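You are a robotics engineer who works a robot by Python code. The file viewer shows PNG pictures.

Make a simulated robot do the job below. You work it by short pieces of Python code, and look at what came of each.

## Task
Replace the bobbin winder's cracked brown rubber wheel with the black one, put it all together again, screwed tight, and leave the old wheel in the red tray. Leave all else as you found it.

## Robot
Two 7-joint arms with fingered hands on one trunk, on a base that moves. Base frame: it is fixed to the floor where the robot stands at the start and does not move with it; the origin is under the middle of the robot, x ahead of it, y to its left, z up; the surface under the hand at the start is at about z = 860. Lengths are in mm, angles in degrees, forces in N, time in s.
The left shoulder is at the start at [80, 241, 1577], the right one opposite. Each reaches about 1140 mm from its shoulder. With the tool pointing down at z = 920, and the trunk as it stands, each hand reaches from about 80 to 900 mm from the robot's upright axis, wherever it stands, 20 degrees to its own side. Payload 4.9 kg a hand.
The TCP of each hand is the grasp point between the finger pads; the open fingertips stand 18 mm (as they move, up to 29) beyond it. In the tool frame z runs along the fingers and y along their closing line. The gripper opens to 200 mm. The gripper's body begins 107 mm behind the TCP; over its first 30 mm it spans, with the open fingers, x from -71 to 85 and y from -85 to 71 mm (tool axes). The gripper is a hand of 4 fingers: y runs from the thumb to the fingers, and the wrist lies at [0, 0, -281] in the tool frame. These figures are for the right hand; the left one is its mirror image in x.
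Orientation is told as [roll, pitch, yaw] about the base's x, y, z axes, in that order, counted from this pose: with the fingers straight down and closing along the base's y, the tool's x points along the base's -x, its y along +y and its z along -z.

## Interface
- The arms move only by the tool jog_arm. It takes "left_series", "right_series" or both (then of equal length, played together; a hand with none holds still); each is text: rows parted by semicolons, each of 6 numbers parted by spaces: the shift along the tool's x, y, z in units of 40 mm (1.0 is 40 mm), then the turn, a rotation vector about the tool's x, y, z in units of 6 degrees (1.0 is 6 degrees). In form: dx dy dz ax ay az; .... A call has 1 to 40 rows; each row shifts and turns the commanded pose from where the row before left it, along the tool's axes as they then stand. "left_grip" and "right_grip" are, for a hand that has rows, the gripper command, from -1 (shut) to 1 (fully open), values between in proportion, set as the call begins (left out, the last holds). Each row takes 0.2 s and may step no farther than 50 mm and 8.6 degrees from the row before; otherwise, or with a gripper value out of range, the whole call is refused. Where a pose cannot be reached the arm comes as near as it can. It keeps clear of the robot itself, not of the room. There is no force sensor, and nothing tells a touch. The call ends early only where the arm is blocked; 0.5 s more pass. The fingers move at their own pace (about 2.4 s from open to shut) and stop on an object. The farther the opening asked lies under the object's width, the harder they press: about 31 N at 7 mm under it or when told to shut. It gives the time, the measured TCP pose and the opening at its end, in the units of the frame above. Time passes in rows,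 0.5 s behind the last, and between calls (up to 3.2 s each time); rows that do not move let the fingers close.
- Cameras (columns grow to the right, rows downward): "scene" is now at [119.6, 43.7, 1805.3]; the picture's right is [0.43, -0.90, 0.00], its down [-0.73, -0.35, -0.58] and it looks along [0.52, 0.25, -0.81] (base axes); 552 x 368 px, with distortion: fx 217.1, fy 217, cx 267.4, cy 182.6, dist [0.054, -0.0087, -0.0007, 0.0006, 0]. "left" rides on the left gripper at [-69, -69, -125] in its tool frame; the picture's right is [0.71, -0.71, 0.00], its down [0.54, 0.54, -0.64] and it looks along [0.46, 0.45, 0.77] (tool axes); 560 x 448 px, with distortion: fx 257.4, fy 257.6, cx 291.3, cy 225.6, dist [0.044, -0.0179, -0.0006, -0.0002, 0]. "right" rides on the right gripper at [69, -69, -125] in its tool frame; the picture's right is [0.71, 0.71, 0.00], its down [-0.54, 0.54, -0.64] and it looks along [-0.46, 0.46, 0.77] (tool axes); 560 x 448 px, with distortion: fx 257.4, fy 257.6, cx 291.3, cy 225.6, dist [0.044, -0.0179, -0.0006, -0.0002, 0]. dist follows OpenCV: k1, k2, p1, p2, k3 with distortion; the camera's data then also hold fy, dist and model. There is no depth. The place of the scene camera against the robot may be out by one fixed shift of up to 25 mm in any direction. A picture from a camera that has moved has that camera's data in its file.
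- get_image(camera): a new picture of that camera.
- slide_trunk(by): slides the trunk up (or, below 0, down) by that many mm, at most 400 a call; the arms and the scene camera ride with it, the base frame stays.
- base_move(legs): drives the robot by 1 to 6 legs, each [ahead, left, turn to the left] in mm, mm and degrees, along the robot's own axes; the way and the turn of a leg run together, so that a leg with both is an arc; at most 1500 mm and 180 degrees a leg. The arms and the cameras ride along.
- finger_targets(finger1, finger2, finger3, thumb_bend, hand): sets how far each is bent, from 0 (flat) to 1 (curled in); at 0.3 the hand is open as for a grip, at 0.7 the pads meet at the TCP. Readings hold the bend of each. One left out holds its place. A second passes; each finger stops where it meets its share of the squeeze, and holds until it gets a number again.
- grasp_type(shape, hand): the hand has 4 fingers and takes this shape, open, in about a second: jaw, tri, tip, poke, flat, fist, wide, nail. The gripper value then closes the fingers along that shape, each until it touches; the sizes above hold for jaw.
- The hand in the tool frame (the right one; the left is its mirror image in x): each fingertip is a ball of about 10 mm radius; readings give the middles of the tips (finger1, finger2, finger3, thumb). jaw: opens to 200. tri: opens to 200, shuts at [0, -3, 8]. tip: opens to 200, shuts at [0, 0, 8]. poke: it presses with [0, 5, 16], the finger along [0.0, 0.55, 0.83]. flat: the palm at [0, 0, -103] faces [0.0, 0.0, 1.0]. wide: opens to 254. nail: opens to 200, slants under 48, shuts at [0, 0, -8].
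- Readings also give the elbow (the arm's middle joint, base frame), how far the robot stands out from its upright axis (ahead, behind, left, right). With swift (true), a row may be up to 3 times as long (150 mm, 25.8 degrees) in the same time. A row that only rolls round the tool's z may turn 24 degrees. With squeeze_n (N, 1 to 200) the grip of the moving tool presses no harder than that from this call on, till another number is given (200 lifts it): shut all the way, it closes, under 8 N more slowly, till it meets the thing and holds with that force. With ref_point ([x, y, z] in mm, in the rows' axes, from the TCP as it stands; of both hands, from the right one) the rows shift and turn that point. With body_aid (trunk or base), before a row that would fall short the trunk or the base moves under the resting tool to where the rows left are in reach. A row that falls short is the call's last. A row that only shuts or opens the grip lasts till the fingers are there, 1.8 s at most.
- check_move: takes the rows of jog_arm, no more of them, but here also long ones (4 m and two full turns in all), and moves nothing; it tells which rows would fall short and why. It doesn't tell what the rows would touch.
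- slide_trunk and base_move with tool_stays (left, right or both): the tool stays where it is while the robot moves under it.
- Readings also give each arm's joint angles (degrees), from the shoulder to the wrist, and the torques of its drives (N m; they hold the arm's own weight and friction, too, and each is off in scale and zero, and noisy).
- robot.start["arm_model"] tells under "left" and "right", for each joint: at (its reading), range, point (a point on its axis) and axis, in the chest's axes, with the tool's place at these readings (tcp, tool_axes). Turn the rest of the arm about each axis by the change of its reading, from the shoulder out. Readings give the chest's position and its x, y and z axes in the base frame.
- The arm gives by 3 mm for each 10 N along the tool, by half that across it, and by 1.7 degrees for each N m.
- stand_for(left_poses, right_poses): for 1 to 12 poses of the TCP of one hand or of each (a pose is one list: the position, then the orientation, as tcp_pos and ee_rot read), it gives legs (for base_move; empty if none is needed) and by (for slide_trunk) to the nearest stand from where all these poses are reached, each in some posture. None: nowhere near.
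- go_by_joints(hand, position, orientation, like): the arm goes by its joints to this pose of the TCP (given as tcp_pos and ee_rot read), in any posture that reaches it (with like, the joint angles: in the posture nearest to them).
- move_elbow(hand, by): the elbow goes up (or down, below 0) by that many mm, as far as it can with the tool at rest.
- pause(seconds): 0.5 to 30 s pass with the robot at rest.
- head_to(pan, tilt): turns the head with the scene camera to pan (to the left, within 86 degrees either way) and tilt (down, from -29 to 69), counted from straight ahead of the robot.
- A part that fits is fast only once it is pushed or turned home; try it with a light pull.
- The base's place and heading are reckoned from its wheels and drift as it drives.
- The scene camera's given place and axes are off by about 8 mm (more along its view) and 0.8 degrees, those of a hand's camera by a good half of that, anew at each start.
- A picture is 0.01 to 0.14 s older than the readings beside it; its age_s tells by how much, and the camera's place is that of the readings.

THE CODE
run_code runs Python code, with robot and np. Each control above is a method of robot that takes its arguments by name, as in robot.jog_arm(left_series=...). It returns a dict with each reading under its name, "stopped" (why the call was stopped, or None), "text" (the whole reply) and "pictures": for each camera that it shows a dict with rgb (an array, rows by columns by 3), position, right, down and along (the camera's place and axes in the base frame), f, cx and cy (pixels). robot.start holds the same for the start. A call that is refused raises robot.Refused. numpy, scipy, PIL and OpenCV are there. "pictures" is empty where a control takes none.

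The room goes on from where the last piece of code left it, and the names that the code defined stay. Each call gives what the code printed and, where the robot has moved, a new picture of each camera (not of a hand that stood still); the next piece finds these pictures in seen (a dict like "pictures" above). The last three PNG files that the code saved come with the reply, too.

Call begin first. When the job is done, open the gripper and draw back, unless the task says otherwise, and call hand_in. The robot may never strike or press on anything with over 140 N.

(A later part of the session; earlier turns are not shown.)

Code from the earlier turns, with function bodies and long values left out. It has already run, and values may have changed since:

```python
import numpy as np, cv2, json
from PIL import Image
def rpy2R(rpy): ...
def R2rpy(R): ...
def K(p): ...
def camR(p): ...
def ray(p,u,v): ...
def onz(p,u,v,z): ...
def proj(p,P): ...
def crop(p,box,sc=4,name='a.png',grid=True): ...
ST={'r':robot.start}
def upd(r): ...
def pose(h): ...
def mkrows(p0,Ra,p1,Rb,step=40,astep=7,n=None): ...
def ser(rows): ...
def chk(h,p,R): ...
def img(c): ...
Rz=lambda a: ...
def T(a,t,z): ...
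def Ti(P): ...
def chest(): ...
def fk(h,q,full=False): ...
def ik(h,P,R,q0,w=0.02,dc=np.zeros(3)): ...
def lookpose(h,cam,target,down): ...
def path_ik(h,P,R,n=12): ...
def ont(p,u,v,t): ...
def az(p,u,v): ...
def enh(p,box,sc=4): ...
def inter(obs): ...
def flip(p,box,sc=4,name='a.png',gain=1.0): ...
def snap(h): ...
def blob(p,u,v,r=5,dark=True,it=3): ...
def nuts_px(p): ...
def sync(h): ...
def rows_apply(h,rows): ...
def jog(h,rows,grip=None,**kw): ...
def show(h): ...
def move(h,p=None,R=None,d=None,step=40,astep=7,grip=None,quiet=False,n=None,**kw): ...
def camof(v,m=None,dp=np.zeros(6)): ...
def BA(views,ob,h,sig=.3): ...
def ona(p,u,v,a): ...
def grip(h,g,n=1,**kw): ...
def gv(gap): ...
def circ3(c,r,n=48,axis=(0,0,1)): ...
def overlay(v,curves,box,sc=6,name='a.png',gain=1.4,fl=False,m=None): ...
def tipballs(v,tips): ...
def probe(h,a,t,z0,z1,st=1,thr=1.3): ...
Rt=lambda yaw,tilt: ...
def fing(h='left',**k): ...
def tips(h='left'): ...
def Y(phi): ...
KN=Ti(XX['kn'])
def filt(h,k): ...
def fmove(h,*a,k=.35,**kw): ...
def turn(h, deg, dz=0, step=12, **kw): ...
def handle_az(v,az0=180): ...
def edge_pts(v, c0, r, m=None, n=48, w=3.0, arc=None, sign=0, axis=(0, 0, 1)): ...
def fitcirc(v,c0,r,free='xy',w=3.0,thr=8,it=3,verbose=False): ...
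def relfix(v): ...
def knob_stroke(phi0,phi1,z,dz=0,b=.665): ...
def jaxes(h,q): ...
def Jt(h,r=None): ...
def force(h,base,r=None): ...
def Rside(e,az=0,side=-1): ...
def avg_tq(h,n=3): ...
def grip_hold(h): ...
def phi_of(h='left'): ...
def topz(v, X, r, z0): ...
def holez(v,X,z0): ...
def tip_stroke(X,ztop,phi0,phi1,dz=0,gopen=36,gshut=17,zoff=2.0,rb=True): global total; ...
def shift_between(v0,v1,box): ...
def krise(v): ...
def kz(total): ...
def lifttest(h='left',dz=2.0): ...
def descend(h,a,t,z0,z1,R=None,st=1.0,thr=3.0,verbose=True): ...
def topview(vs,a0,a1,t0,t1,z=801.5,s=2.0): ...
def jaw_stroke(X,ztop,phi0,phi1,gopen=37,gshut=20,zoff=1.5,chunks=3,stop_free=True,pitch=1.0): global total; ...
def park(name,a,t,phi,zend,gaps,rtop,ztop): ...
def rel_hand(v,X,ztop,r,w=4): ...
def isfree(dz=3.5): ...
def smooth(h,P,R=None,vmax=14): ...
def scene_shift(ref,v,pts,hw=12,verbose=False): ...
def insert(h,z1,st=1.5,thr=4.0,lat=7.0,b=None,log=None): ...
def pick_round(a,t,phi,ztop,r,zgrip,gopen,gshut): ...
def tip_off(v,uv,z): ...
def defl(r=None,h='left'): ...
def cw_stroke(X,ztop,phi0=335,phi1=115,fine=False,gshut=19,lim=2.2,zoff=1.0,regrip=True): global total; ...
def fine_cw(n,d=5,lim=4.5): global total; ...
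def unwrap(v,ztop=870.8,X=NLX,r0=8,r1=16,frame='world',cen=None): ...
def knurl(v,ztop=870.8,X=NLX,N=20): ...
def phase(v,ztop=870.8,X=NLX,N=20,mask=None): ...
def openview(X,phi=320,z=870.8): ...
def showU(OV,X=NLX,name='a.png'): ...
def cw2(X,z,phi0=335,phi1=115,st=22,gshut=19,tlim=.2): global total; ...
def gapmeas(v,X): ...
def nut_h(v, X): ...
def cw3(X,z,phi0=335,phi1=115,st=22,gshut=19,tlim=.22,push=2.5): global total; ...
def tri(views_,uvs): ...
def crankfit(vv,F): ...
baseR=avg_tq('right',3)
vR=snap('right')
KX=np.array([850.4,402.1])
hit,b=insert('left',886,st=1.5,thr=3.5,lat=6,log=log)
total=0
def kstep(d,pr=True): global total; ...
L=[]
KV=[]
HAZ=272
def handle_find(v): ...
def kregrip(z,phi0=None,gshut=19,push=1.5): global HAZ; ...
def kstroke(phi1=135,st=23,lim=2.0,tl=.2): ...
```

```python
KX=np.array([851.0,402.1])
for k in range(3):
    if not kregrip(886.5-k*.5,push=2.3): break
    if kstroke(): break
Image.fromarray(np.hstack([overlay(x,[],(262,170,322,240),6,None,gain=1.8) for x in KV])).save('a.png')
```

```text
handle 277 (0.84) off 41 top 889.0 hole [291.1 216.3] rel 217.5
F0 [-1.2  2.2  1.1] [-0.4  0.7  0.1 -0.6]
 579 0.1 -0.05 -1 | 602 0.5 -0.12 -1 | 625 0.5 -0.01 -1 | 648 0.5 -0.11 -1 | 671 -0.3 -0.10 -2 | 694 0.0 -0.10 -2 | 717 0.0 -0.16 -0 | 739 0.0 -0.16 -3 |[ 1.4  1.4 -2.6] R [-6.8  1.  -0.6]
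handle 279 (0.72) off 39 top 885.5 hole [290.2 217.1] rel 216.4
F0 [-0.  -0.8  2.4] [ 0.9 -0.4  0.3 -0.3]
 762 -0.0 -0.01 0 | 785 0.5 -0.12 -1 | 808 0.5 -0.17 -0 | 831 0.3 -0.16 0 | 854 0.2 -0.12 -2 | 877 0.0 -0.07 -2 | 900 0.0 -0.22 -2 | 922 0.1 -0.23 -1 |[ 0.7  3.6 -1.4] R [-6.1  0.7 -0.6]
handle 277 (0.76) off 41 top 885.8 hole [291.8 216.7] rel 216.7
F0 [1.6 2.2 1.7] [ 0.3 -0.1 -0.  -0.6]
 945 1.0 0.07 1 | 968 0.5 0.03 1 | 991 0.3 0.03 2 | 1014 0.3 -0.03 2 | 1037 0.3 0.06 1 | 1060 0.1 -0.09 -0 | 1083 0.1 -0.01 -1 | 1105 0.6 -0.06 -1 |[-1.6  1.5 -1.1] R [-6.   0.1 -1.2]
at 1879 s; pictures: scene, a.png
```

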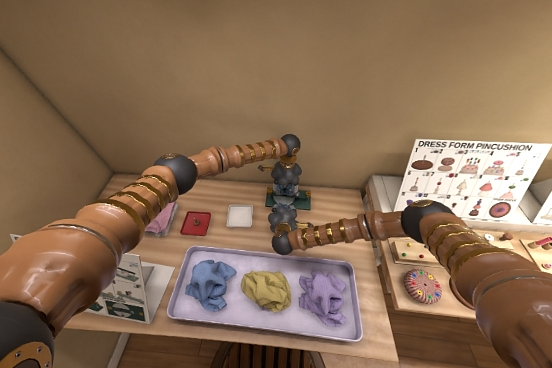

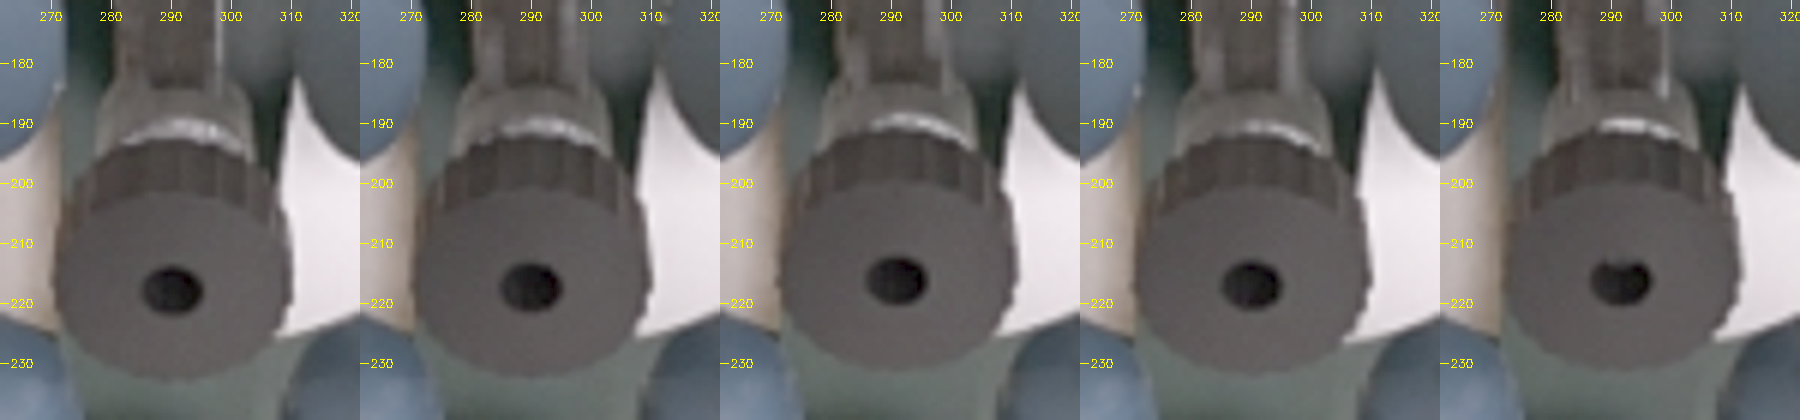

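```python
move('right',d=[2,0,0],quiet=True);print(force('right',baseR))
for k in range(4):
    if not kregrip(max(883.8,885.0-k*.5),push=2.0): break
    if kstroke(st=15): break
Image.fromarray(np.hstack([overlay(x,[],(262,170,322,240),6,None,gain=1.8) for x in KV[4:]])).save('a.png')
```

```text
(array([-8.7,  0.2, -1.7]), np.float64(-0.04))
handle 277 (0.88) off 41 top 884.3 hole [292.5 217.4] rel 215.9
F0 [-1.   2.6  1.5] [ 0.   0.1  0.1 -0.7]
 1120 0.6 0.12 2 | 1135 0.6 0.17 3 | 1150 -0.3 0.18 3 | 1165 0.2 0.16 3 | 1180 0.2 0.10 3 | 1195 0.2 0.03 5 | 1210 0.2 -0.01 3 | 1225 0.2 0.11 3 | 1240 0.2 0.09 3 | 1255 0.3 0.06 3 | 1270 0.3 0.08 2 | 1285 0.3 0.02 3 | 1287 0.3 0.14 2 |[-5.1  2.   2.3] R [-9.3  0.5 -1.1]
handle 96 (1.00) off 42 top 886.2 hole [290.3 216.5] rel 207.5
F0 [-1.1 -0.1  4.3] [ 0.2  0.5  0.3 -0.4]
 1302 0.7 0.08 3 | 1317 0.8 -0.02 1 | 1332 0.8 0.04 2 | 1347 -0.0 -0.05 2 | 1362 -0.0 0.05 2 | 1377 -0.0 0.09 0 | 1392 0.4 0.10 2 | 1407 0.4 0.21 2 |RESIST [-0.5  0.8  2.2] [ 0.7  0.1  0.3 -0.4]
at 1918 s; pictures: scene, left, a.png
```

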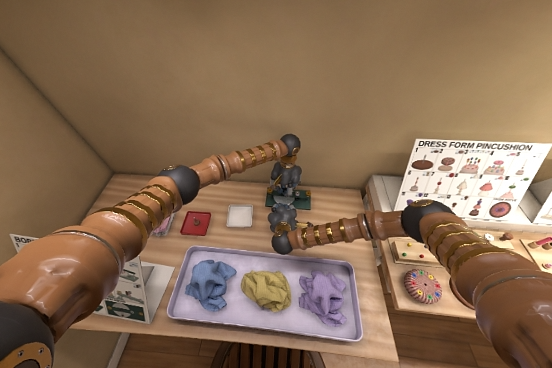

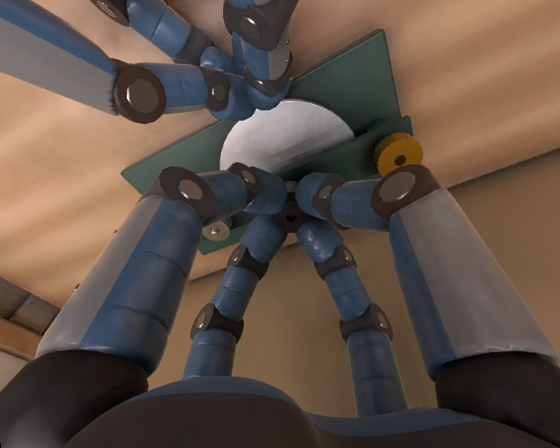

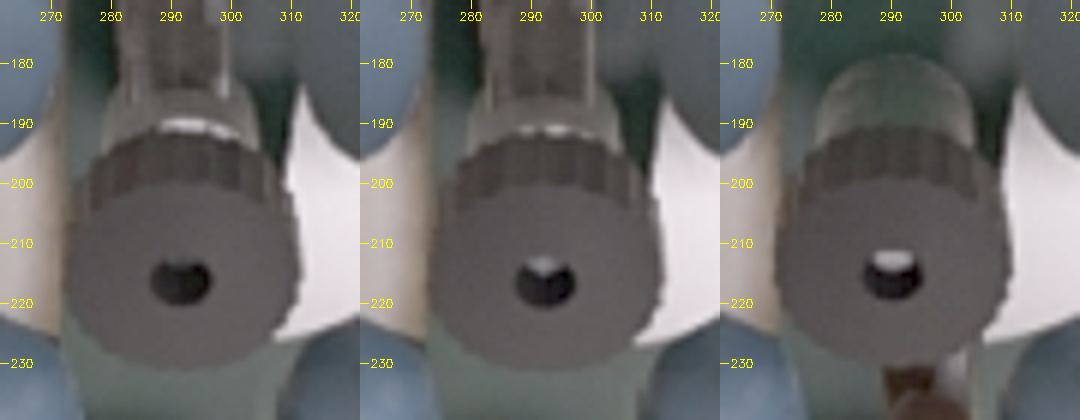

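```python
while phi_of()>135.5:
    df,F,tq=kstep(min(10,phi_of()-135))
    if df[:3].mean()>2.5 or tq>.32: break
v=snap('left');print(handle_find(v))
```

```text
1417 phi 188 [ 0.4  0.1  0.3 -0.4] 0.08 [ 1.4  0.4 -0.5] z 883.1 R [-7.1  3.5 -2.2]
 1427 phi 178 [ 1.   0.1  0.3 -0.4] 0.15 [0.5 0.7 1.5] z 883.2 R [-7.   4.6 -1.6]
 1437 phi 168 [-0.1  0.1  0.3 -0.4] 0.09 [0.8 1.1 2.6] z 883.2 R [-7.4  2.7 -1.7]
 1447 phi 158 [-0.1  0.1  0.3 -0.4] 0.13 [2.  0.5 3.8] z 883.1 R [-7.7  3.  -1.9]
 1457 phi 148 [-0.1  0.1 -1.1 -0.4] 0.08 [1.6 0.2 1.8] z 883.2 R [-7.7  3.6 -1.5]
 1467 phi 138 [-0.1 -1.4 -1.1 -0.4] 0.11 [-0.   0.5  1.8] z 883.2 R [-7.3  3.4 -1.6]
 1470 phi 135 [-0.1  0.2 -1.1 -0.4] 0.16 [ 2.5 -1.5 -0.8] z 883.2 R [-7.6  3.3 -2.2]
(np.float64(-19.0), np.float64(0.2))
at 1923 s; pictures: scene, left
```

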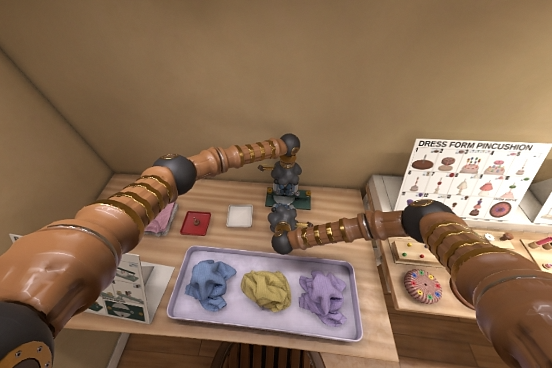

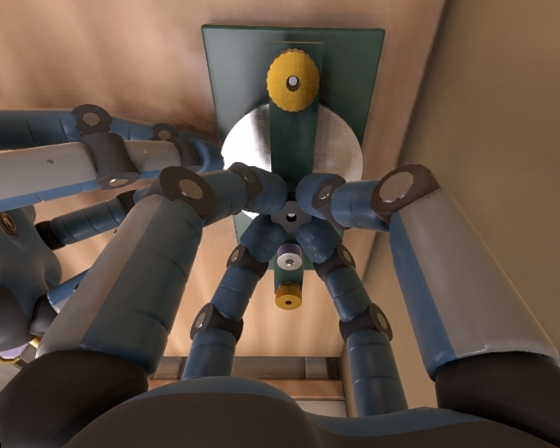

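```python
grip('left',gv(34));grip('left',gv(42));grip('left',gv(42))
move('left',d=[0,0,22],step=10,quiet=True)
turn('left',318-phi_of(),step=20);filt('left',.3)
fmove('left',T(KX[0],KX[1],905),Y(318),quiet=True)
w0=snap('left');print(handle_find(w0))
for i in range(4):
    r=move('right',d=[1.5,0,0],quiet=True);w=snap('left')
    print(np.round(Ti(r['right_tcp_pos']),1),force('right',baseR)[0],'winder shift px',shift_between(w0,w,(225,25,375,110)))
    if force('right',baseR)[0][0]<-18: break
tips('right')
```

```text
(np.float64(309.4958677685951), np.float64(0.84))
[777.2 401.9 829.5] [-12.2  -0.2   1.2] winder shift px [-0.97  0.29]
[777.8 402.9 829.5] [-14.3  -0.2  -1.9] winder shift px [-1.27  0.38]
[779.8 403.  828.9] [-14.5   1.    0.1] winder shift px [-3.11  0.42]
[779.9 403.  829.1] [-15.8   0.1  -0.9] winder shift px [-2.74  0.45]
tips [[11.3, 0.7, 8.9], [0.9, 8.7, 9.6], [-10.4, 2.2, 9.5], [0.2, -5.9, 8.0]] tq [3.3, 33.37, 15.39, 0.41, -3.88, -2.01, 0.09]
at 1933 s; pictures: scene, left
```

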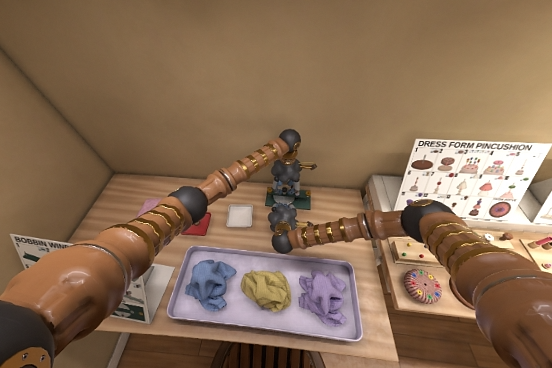

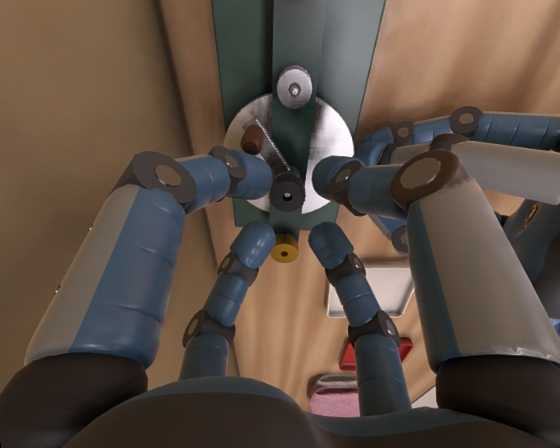

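```python
r=move('right',d=[-1.5,0,0],quiet=True);print(np.round(Ti(r['right_tcp_pos']),1),force('right',baseR)[0])
w=snap('left');c1=fitcirc(w,T(853,402.1,883.5),12.4,w=5);print(Ti(c1[0]),c1[2])
KX=np.array([853.3,402.1])
turn('left',276-phi_of(),step=20);filt('left',.3)
fmove('left',T(KX[0],KX[1],903),Y(276));w2=snap('left');c2=fitcirc(w2,T(853,402.1,883.5),12.4,w=5);print(Ti(c2[0]),c2[2],handle_find(w2))
Image.fromarray(np.hstack([overlay(x,[circ3(c[0],12.4)],(220,110,340,230),6,None,gain=1.8) for x,c in ((w,c1),(w2,c2))])).save('a.png')
```

```text
[779.9 402.9 829.2] [-13.1   1.3  -2.9]
[854.71 404.14 883.5 ] 33
left T [853.2 400.8 903.1] rot [0.0, 0.2, -70.7] err [-0.1 -1.3  0.1] gap 42.0 J [ 10  50 -70  65  46 -88  54] t 1935.1
[855.05 401.32 883.5 ] 26 (np.float64(34.17767653758543), np.float64(0.84))
at 1935 s; pictures: scene, left, a.png
```

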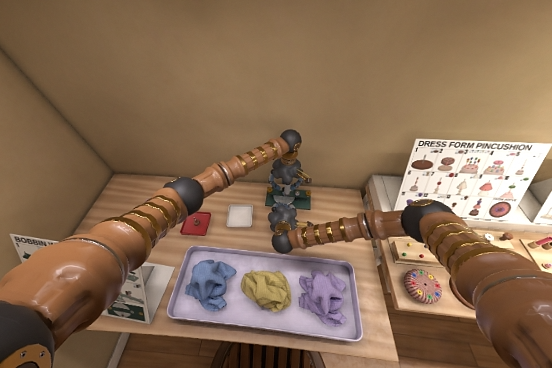

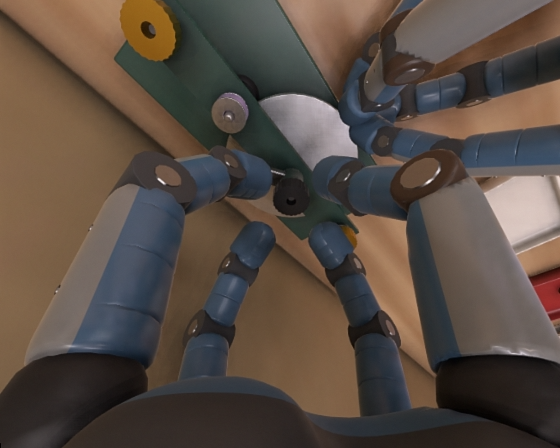

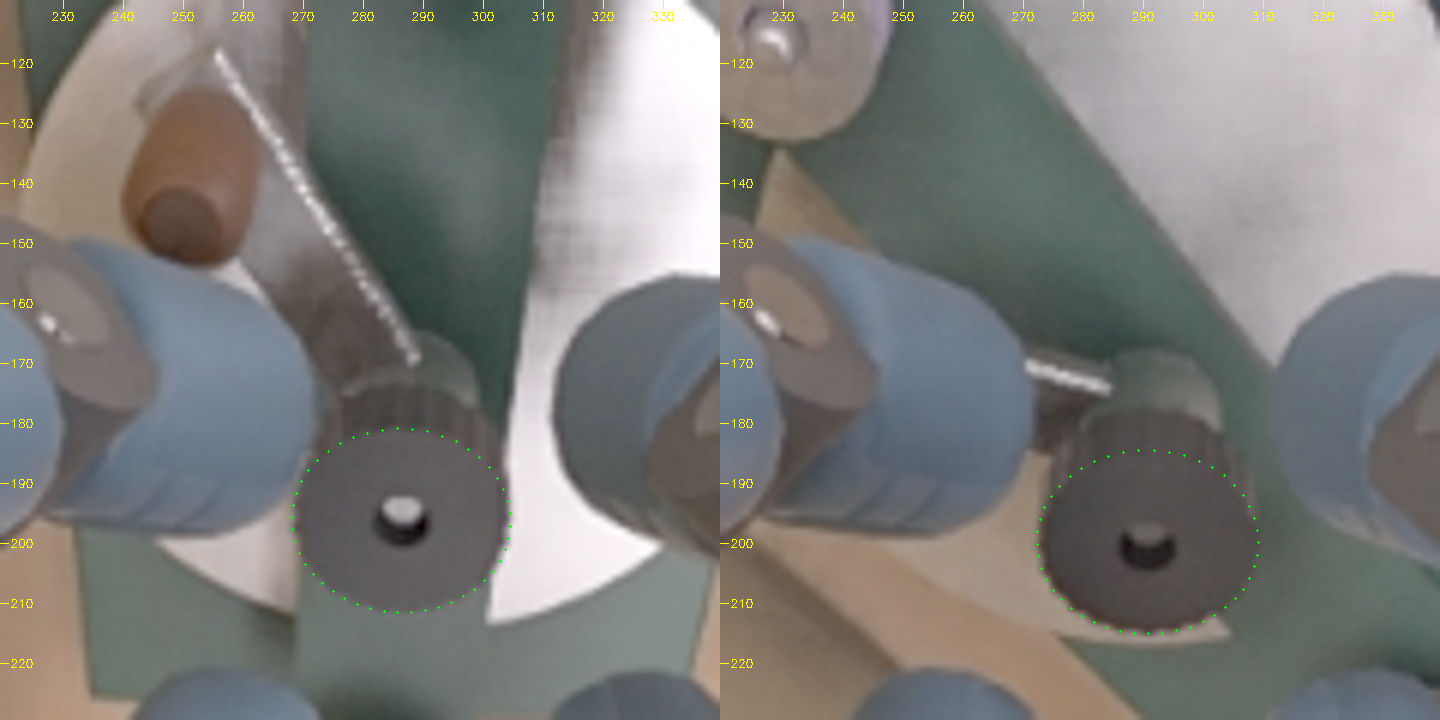

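```python
KN0=np.array(KN).copy();KX=np.array([854.8,402.4]);KN=np.array([854.8,402.4]+list(KN0[2:]))
def kopen(phi,z=884.8):
    turn('left',phi-phi_of(),step=15);filt('left',.3)
    fmove('left',T(KX[0],KX[1],z+20),Y(phi),quiet=True)
    move('left',T(KX[0],KX[1],z),Y(phi),step=7,quiet=True)
    ST['base']=avg_tq('left',2);v=snap('left');print('knob off',rel_hand(v,KX,883.3,12.4)[:2]);return v
KT=[kopen(270)]
grip('left',gv(29));grip('left',gv(19));grip('left',gv(10));grip('left',gv(10));print(force('left',ST['base']));tips()
for i in range(7):
    df,F,tq=kstep(6)
    if df[:3].mean()>3.5: break
KT.append(snap('left'))
Image.fromarray(np.hstack([overlay(x,[],(200,100,385,260),4,None,gain=1.8) for x in KT])).save('a.png')
```

```text
knob off (array([-0.32,  0.23]), 27)
(array([-0.9,  1.1, -2.8]), np.float64(0.13))
tips [[-17.5, 0.7, 5.7], [-0.3, 16.7, 6.4], [18.3, 0.8, 7.9], [0.3, -18.5, 7.6]] tq [-0.68, 34.42, 9.28, 11.1, -0.08, 0.39, 0.37]
 1476 phi 264 [ 0.1  1.   1.3 -0.3] 0.18 [-0.7  0.7 -3.3] z 883.8 R [-11.4   1.5  -1.7]
 1482 phi 258 [0.1 1.  0.5 0.3] 0.15 [ 0.6 -1.1 -3.8] z 883.8 R [-11.4   2.1  -1.8]
 1488 phi 252 [0.1 1.  0.5 0.3] 0.15 [ 0.8 -0.8 -4.4] z 883.8 R [-11.    2.1  -2.2]
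 1494 phi 246 [ 0.1  0.8  0.5 -1. ] 0.21 [-0.5 -1.5 -3.2] z 883.8 R [-11.    2.8  -2.2]
 1500 phi 240 [ 0.1  0.8  0.5 -1. ] 0.25 [-0.4 -0.2 -3.6] z 883.8 R [-11.    2.6  -2.1]
 1506 phi 234 [ 0.1  0.8  0.5 -1. ] 0.28 [ 0.1 -2.2 -4.6] z 883.8 R [-10.1   3.2  -2.5]
 1512 phi 228 [0.6 0.8 0.5 0.3] 0.16 [-0.4 -2.4 -3.8] z 883.8 R [-10.1   3.6  -2.6]
at 1945 s; pictures: scene, left, a.png
```

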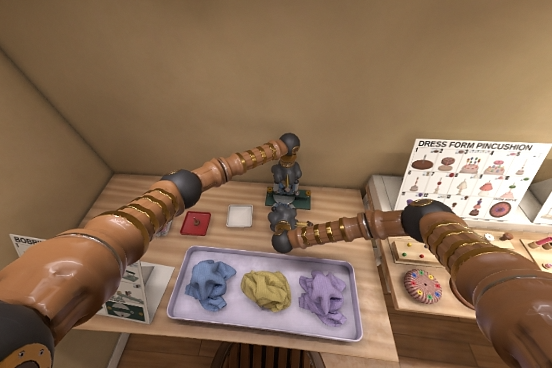

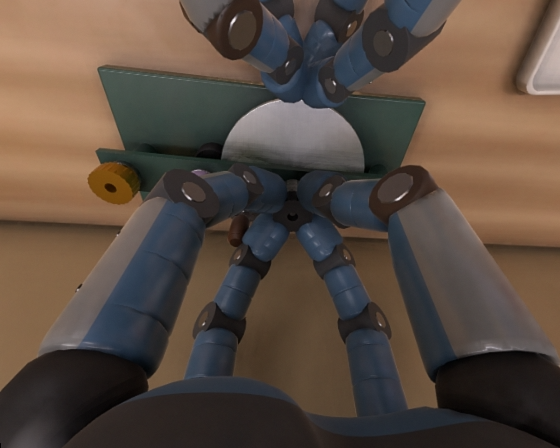

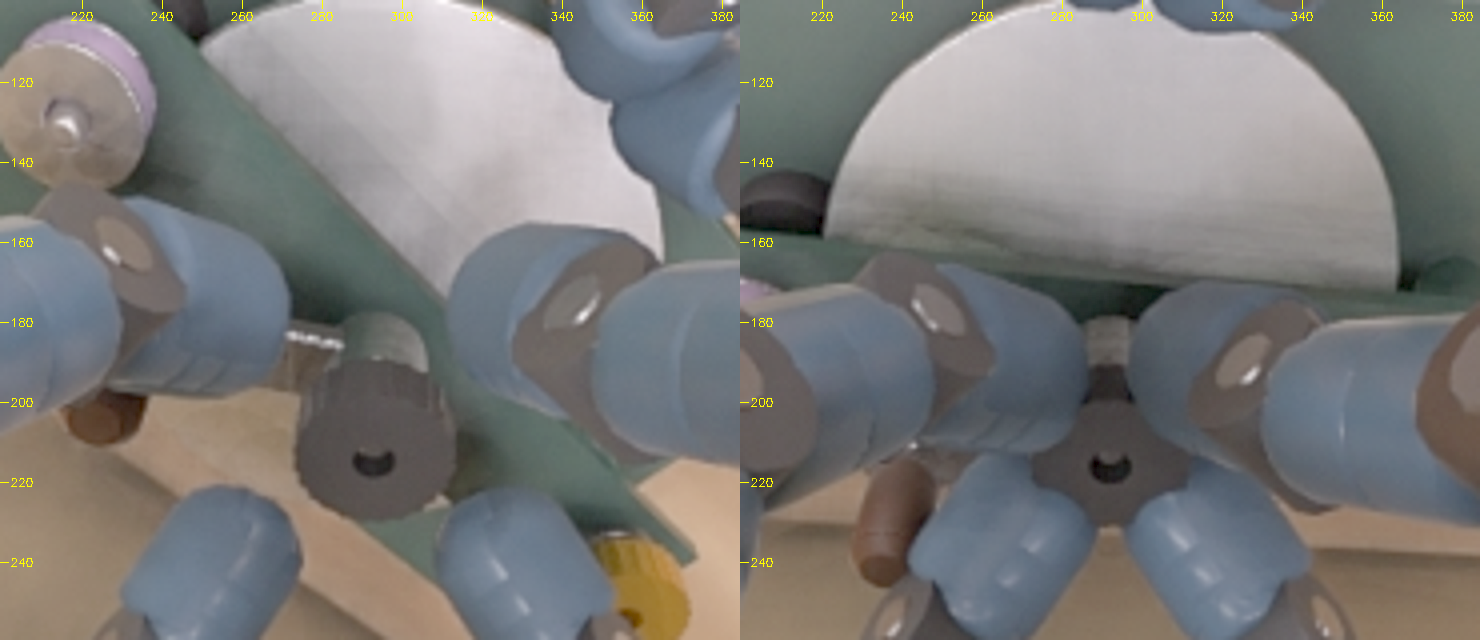

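```python
def az_px(v,uv,kuv,z=883):
    c=camof(v);d=Ti(onz(c,*uv,z)-onz(c,*kuv,883.3));return round(np.degrees(np.arctan2(d[1],d[0]))%360,1),round(np.hypot(d[0],d[1]),1)
print(az_px(w,(249.8,146.8),(286.6,196.2)),az_px(KT[0],(224,206),(293,214.5)),az_px(KT[1],(235.8,241.5),(292.5,215.8)))
tips('right');vr=snap('right');print(shift_between(vR,vr,(255,175,335,240)))
Image.fromarray(np.hstack([overlay(x,[],(150,20,340,240),4,None,gain=1.6) for x in (vR,vr)])).save('a.png')
```

```text
(np.float64(304.8), np.float64(40.7)) (np.float64(307.3), np.float64(41.9)) (np.float64(304.2), np.float64(43.8))
tips [[11.3, 0.7, 8.9], [0.9, 8.7, 9.6], [-10.4, 2.2, 9.5], [0.2, -5.9, 8.0]] tq [4.35, 31.17, 12.95, 1.36, -3.01, -2.58, 0.04]
[1.49 0.83]
at 1945 s; pictures: a.png
```

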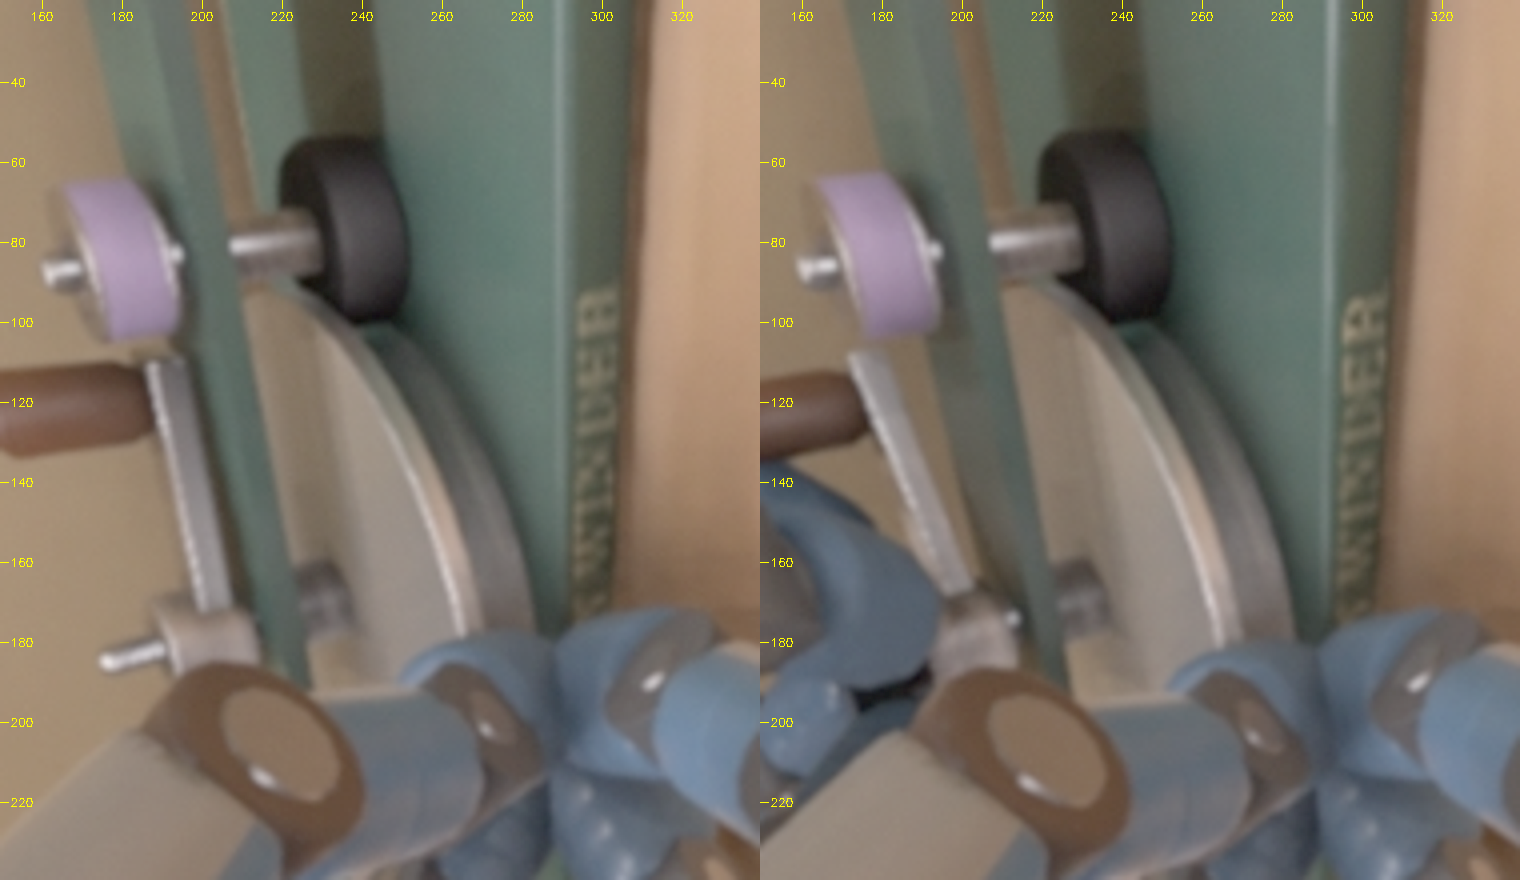

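```python
def krelease():
    grip('left',gv(30));grip('left',gv(38));grip('left',gv(38));move('left',d=[0,0,20],step=10,quiet=True)
def ktight(phi,n=7,d=6):
    krelease();v=kopen(phi);KT.append(v)
    grip('left',gv(29));grip('left',gv(19));grip('left',gv(10));grip('left',gv(10));print(force('left',ST['base']),force('right',baseR)[0])
    for i in range(n):
        df,F,tq=kstep(d)
        if df[:3].mean()>3.8: break
    KT.append(snap('left'))
ktight(270)
Image.fromarray(np.hstack([overlay(x,[],(200,160,330,260),6,None,gain=1.8) for x in KT[-2:]])).save('a.png')
```

```text
knob off (array([ 1.68, -0.53]), 24)
(array([ 0.3, -1.7, -1.2]), np.float64(0.09)) [-11.5   1.4  -1.6]
 1518 phi 264 [ 2.   1.7  0.8 -0.2] 0.29 [-0.8 -2.1  0.6] z 883.8 R [-10.3   2.6  -2.4]
 1524 phi 258 [ 1.4  1.3  0.8 -0.2] 0.3 [ 0.8 -2.1  1.4] z 883.8 R [-9.9  2.9 -2.9]
 1530 phi 252 [ 1.4  1.3  0.8 -0.2] 0.31 [ 0.1 -2.4 -0.1] z 883.8 R [-10.    3.7  -2.5]
 1536 phi 246 [ 1.4  1.3  0.8 -0.2] 0.37 [ 0.  -0.6  2. ] z 883.8 R [-10.8   3.6  -1.6]
 1542 phi 240 [ 1.4  1.3  0.8 -0.2] 0.27 [-0.7 -0.2 -0.1] z 883.8 R [-10.5   3.8  -1.7]
 1548 phi 234 [ 0.5 -0.2  0.3 -0.2] 0.23 [ 0.2 -0.7  0.7] z 883.8 R [-9.8  4.1 -2.3]
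 1554 phi 228 [ 1.5 -0.2  0.3 -0.2] 0.38 [ 0.5 -2.5  0.5] z 883.7 R [-9.5  5.4 -2.4]
at 1958 s; pictures: scene, left, a.png
```

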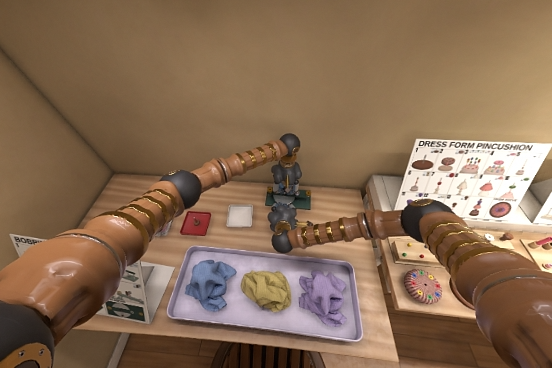

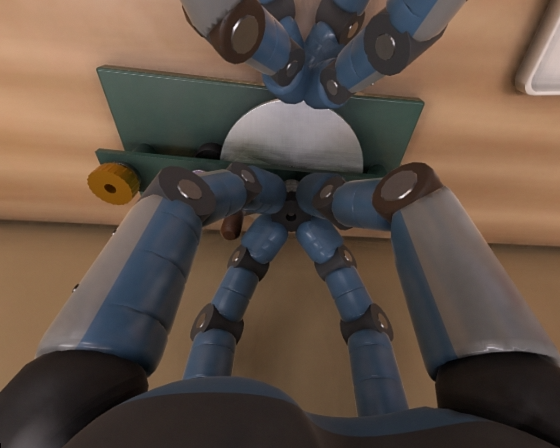

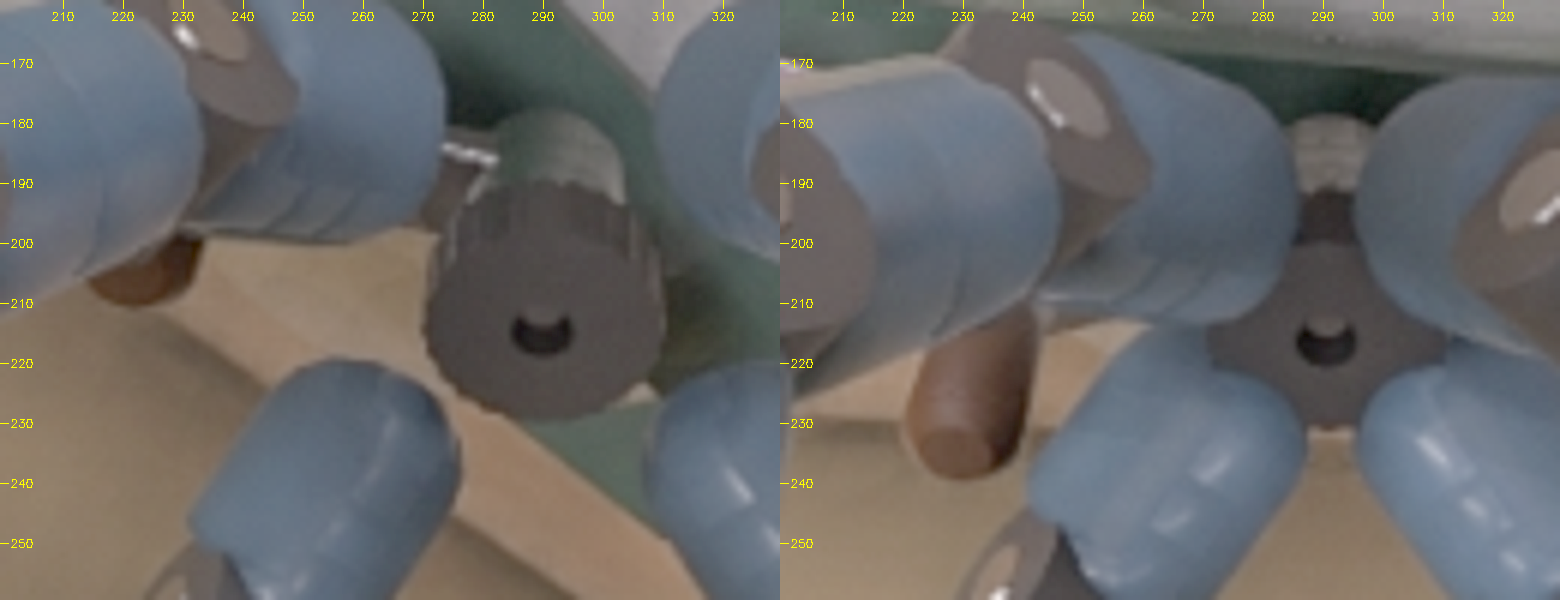

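```python
print(az_px(KT[-2],(222,204),(290,214.5)),az_px(KT[-1],(228.8,235),(290.8,216)))
KX=KX+np.array([.8,-.2])
def ktight2(phi,n=7,d=6,adv=3.0,pull=1.5,down=1.5):
    krelease();v=kopen(phi,885.8);KT.append(v)
    grip('left',gv(29));grip('left',gv(19));grip('left',gv(10));grip('left',gv(10))
    move('left',d=[-pull,0,-down],quiet=True);move('right',d=[adv,0,0],quiet=True)
    print(force('left',ST['base']),force('right',baseR)[0])
    for i in range(n):
        df,F,tq=kstep(d)
        if df[:3].mean()>3.8: break
    KT.append(snap('left'))
    move('right',d=[-adv,0,0],quiet=True);move('left',d=[pull,0,down],quiet=True)
ktight2(262)
Image.fromarray(np.hstack([overlay(x,[],(200,160,330,260),6,None,gain=1.8) for x in KT[-2:]])).save('a.png')
```

```text
(np.float64(304.9), np.float64(41.6)) (np.float64(295.6), np.float64(43.6))
knob off (array([-0.6 , -0.68]), 26)
(array([ 5.7,  1.6, -1.9]), np.float64(0.05)) [-16.1   0.4  -1.1]
 1560 phi 256 [ 2.7  1.3  1.4 -0.2] -0.05 [ 7.1  1.5 -1.2] z 884.2 R [-15.5   1.1  -1.6]
 1566 phi 250 [ 2.   1.6  2.1 -0.2] 0.02 [ 6.1 -0.6 -0.5] z 883.6 R [-16.2   1.8  -1.1]
 1572 phi 244 [2.  1.6 2.1 0.2] 0.09 [ 6.  -0.8 -0.1] z 883.6 R [-15.3   3.3  -1.3]
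 1578 phi 238 [2.  3.1 3.5 0.2] 0.22 [ 4.4 -1.3 -0.8] z 883.4 R [-15.4   5.1  -0.5]
 1584 phi 232 [0.7 3.1 2.7 0.2] 0.26 [ 4.4 -2.4 -1.4] z 883.4 R [-13.2   7.5  -2.8]
 1590 phi 226 [0.7 2.6 0.9 0.2] 0.35 [ 4.2 -2.1 -1.5] z 883.4 R [-13.3   7.6  -2.5]
 1596 phi 220 [0.7 1.3 0.9 0.2] 0.3 [ 3.5 -2.8 -1.3] z 883.4 R [-13.8   8.   -2.2]
at 1973 s; pictures: scene, left, a.png
```

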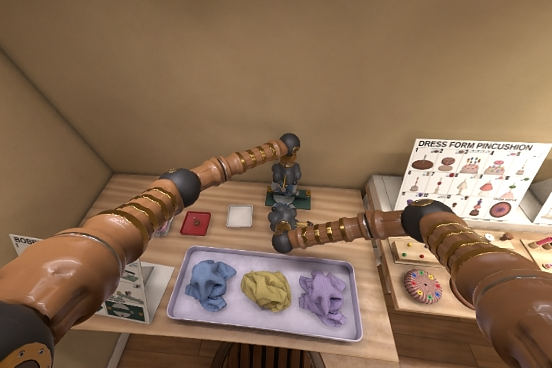

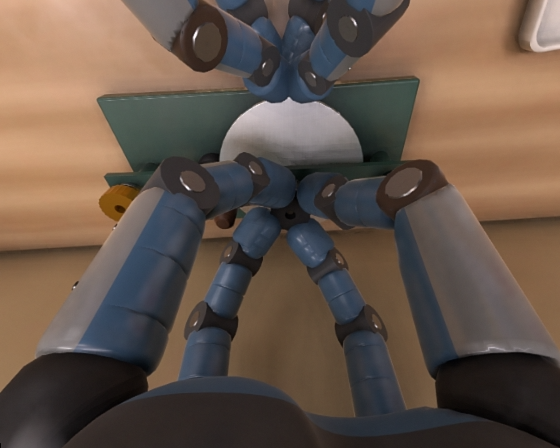

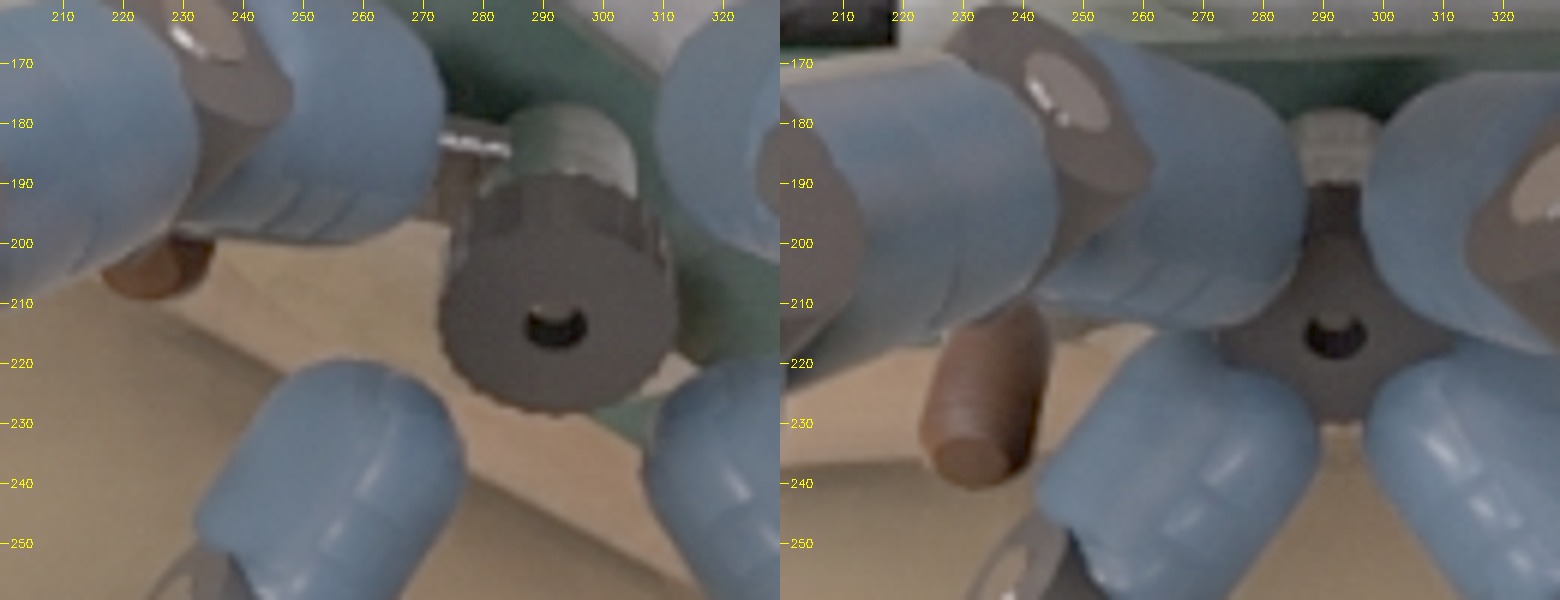

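```python
tips()
KO=[KT[0],KT[2],KT[4]]
ktight2(255,n=5);KO.append(KT[-2])
krelease();KO.append(kopen(255,885.8))
def kunwrap(v,r0=8,r1=20):
    c=camof(v);cc=fitcirc(v,T(KX[0],KX[1],883.3),12.4,w=4)[0]
    ang=np.arange(90,330,.25);rs=np.arange(r1,r0,-.1)
    pts=np.array([[cc+T(r*np.cos(np.radians(a)),r*np.sin(np.radians(a)),0) for a in ang] for r in rs]).reshape(-1,3)
    uv=proj(c,pts).reshape(len(rs),len(ang),2).astype(np.float32)
    return cv2.remap(v['rgb'],uv[...,0],uv[...,1],cv2.INTER_CUBIC)
im=np.vstack([kunwrap(x) for x in KO]).astype(float);im=np.clip((im-20)/80,0,1)*255
Image.fromarray(im.astype(np.uint8)).resize((1440,int(im.shape[0]*1.5)),Image.BICUBIC).save('b.png')
Image.fromarray(np.hstack([overlay(x,[],(210,170,320,240),7,None,gain=2.2) for x in KO[-2:]])).save('a.png')
```

```text
tips [[-18.5, -7.2, 3.8], [-7.4, 17.0, 4.8], [14.9, 5.8, 3.7], [-0.2, -18.4, 4.5]] tq [-0.6, 34.09, 9.27, 9.7, 0.39, -0.48, 0.3]
knob off (array([0.31, 0.13]), 23)
(array([3.7, 0.5, 0.2]), np.float64(-0.0)) [-15.5   1.1  -1.2]
 1602 phi 249 [1.1 1.1 0.4 0.5] 0.09 [ 3.7 -0.6  1. ] z 885.2 R [-14.7   2.7  -1.6]
 1608 phi 243 [2.2 2.  1.  0.5] 0.13 [ 2.4 -1.   0.4] z 885.2 R [-13.8   4.1  -2.7]
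 1614 phi 237 [2.2 2.8 1.8 0.5] 0.27 [ 1.6 -1.9  1.7] z 885.2 R [-13.8   5.7  -2. ]
 1620 phi 231 [2.6 2.5 1.6 0.5] 0.41 [ 2.2 -3.   2.3] z 885.3 R [-13.3   6.8  -2.4]
 1626 phi 225 [1.4 2.5 1.6 0.5] 0.42 [ 2.9 -2.9  1.7] z 885.3 R [-12.7   7.8  -2.9]
knob off (array([-1.06, -4.32]), 25)
at 1994 s; pictures: scene, left, b.png, a.png
```

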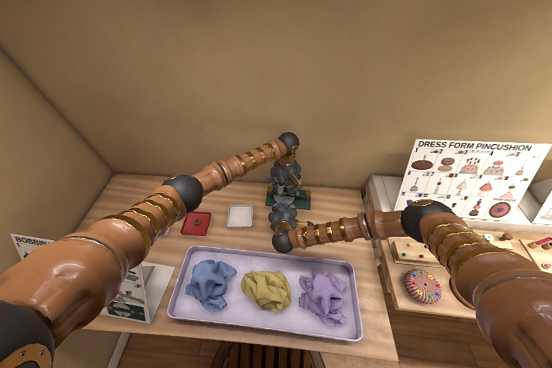

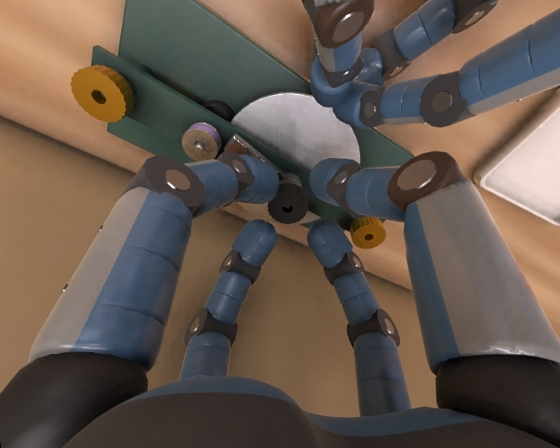

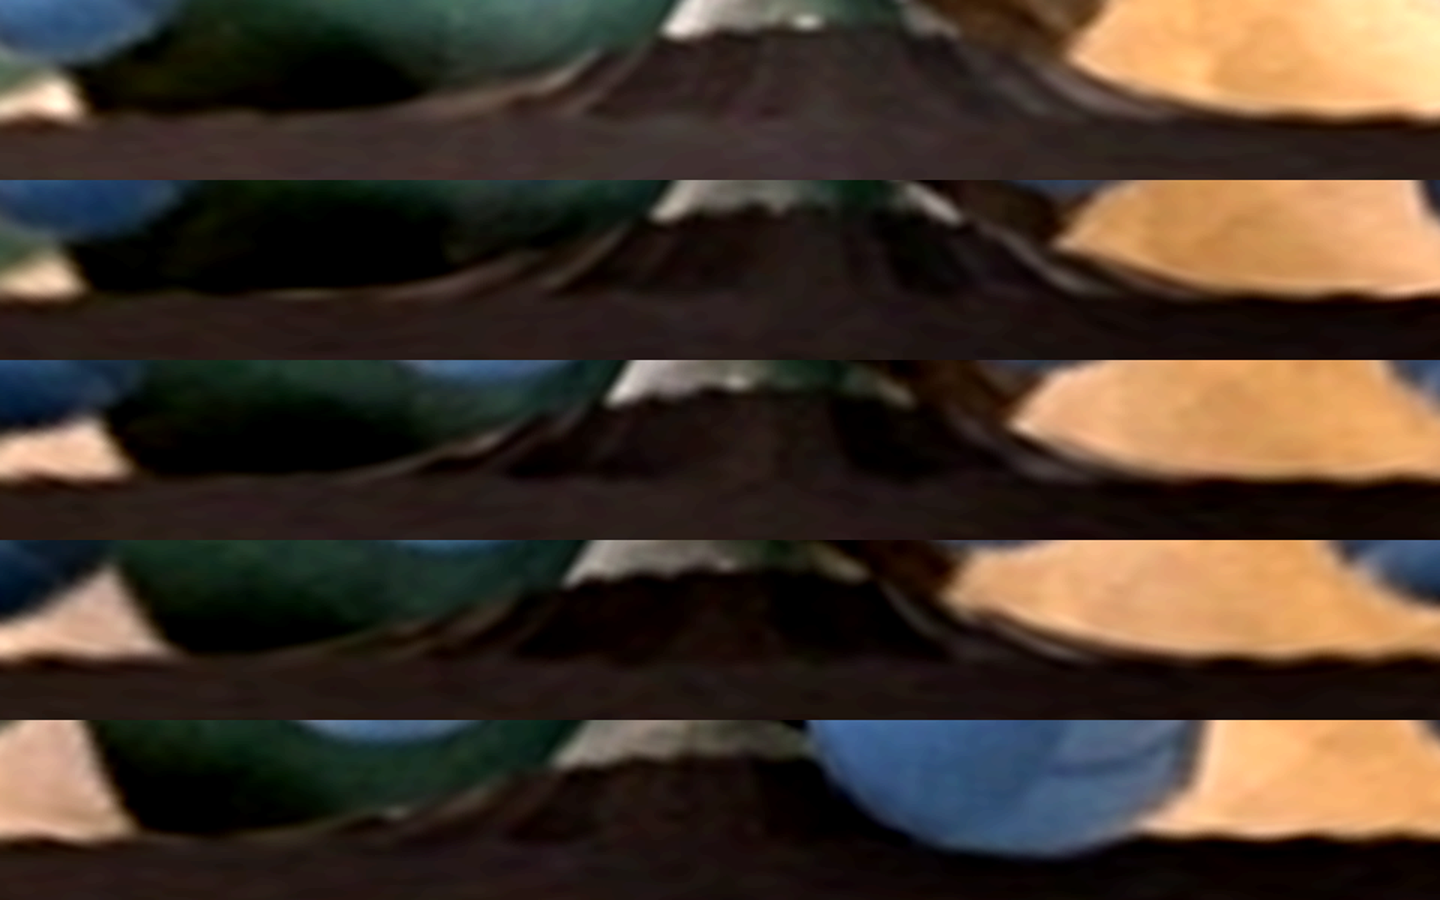

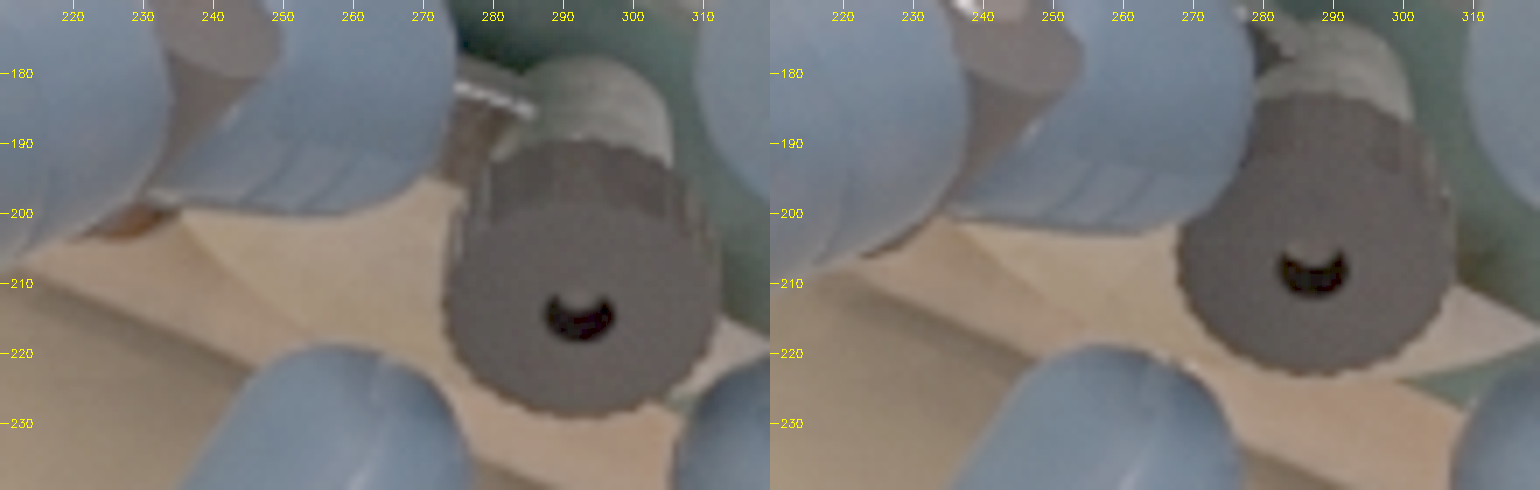

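```python
print(force('left',ST['base']));show('left')
move('left',d=[0,0,22],step=8,quiet=True)
turn('left',315-phi_of(),step=15);filt('left',.3)
fmove('left',T(KX[0],KX[1],906),Y(315));w=snap('left');print(handle_find(w),Ti(fitcirc(w,T(KX[0],KX[1],883.3),12.4,w=4)[0]))
print('before last stroke',az_px(KO[3],(226.5,198),(292.3,214.3)))
overlay(w,[],(240,110,340,225),8,gain=2)
```

```text
(array([-0. ,  1.2,  0.5]), np.float64(0.04))
left T [855.1 406.9 888.5] rot [0.1, -0.4, -92.0] err [-0.5  4.7  2.7] gap 38.1 J [ 11  51 -73  63  49 -85  33] t 1993.8
left T [855.4 402.9 905.7] rot [-0.1, -0.2, -32.3] err [-0.2  0.7 -0.3] gap 38.5 J [  9  47 -63  65  40 -91  90] t 1996.8
(np.float64(259.9305019305019), np.float64(0.96)) [856.02 402.7  883.3 ]
before last stroke (np.float64(283.2), np.float64(40.6))
at 1997 s; pictures: scene, left, a.png
```

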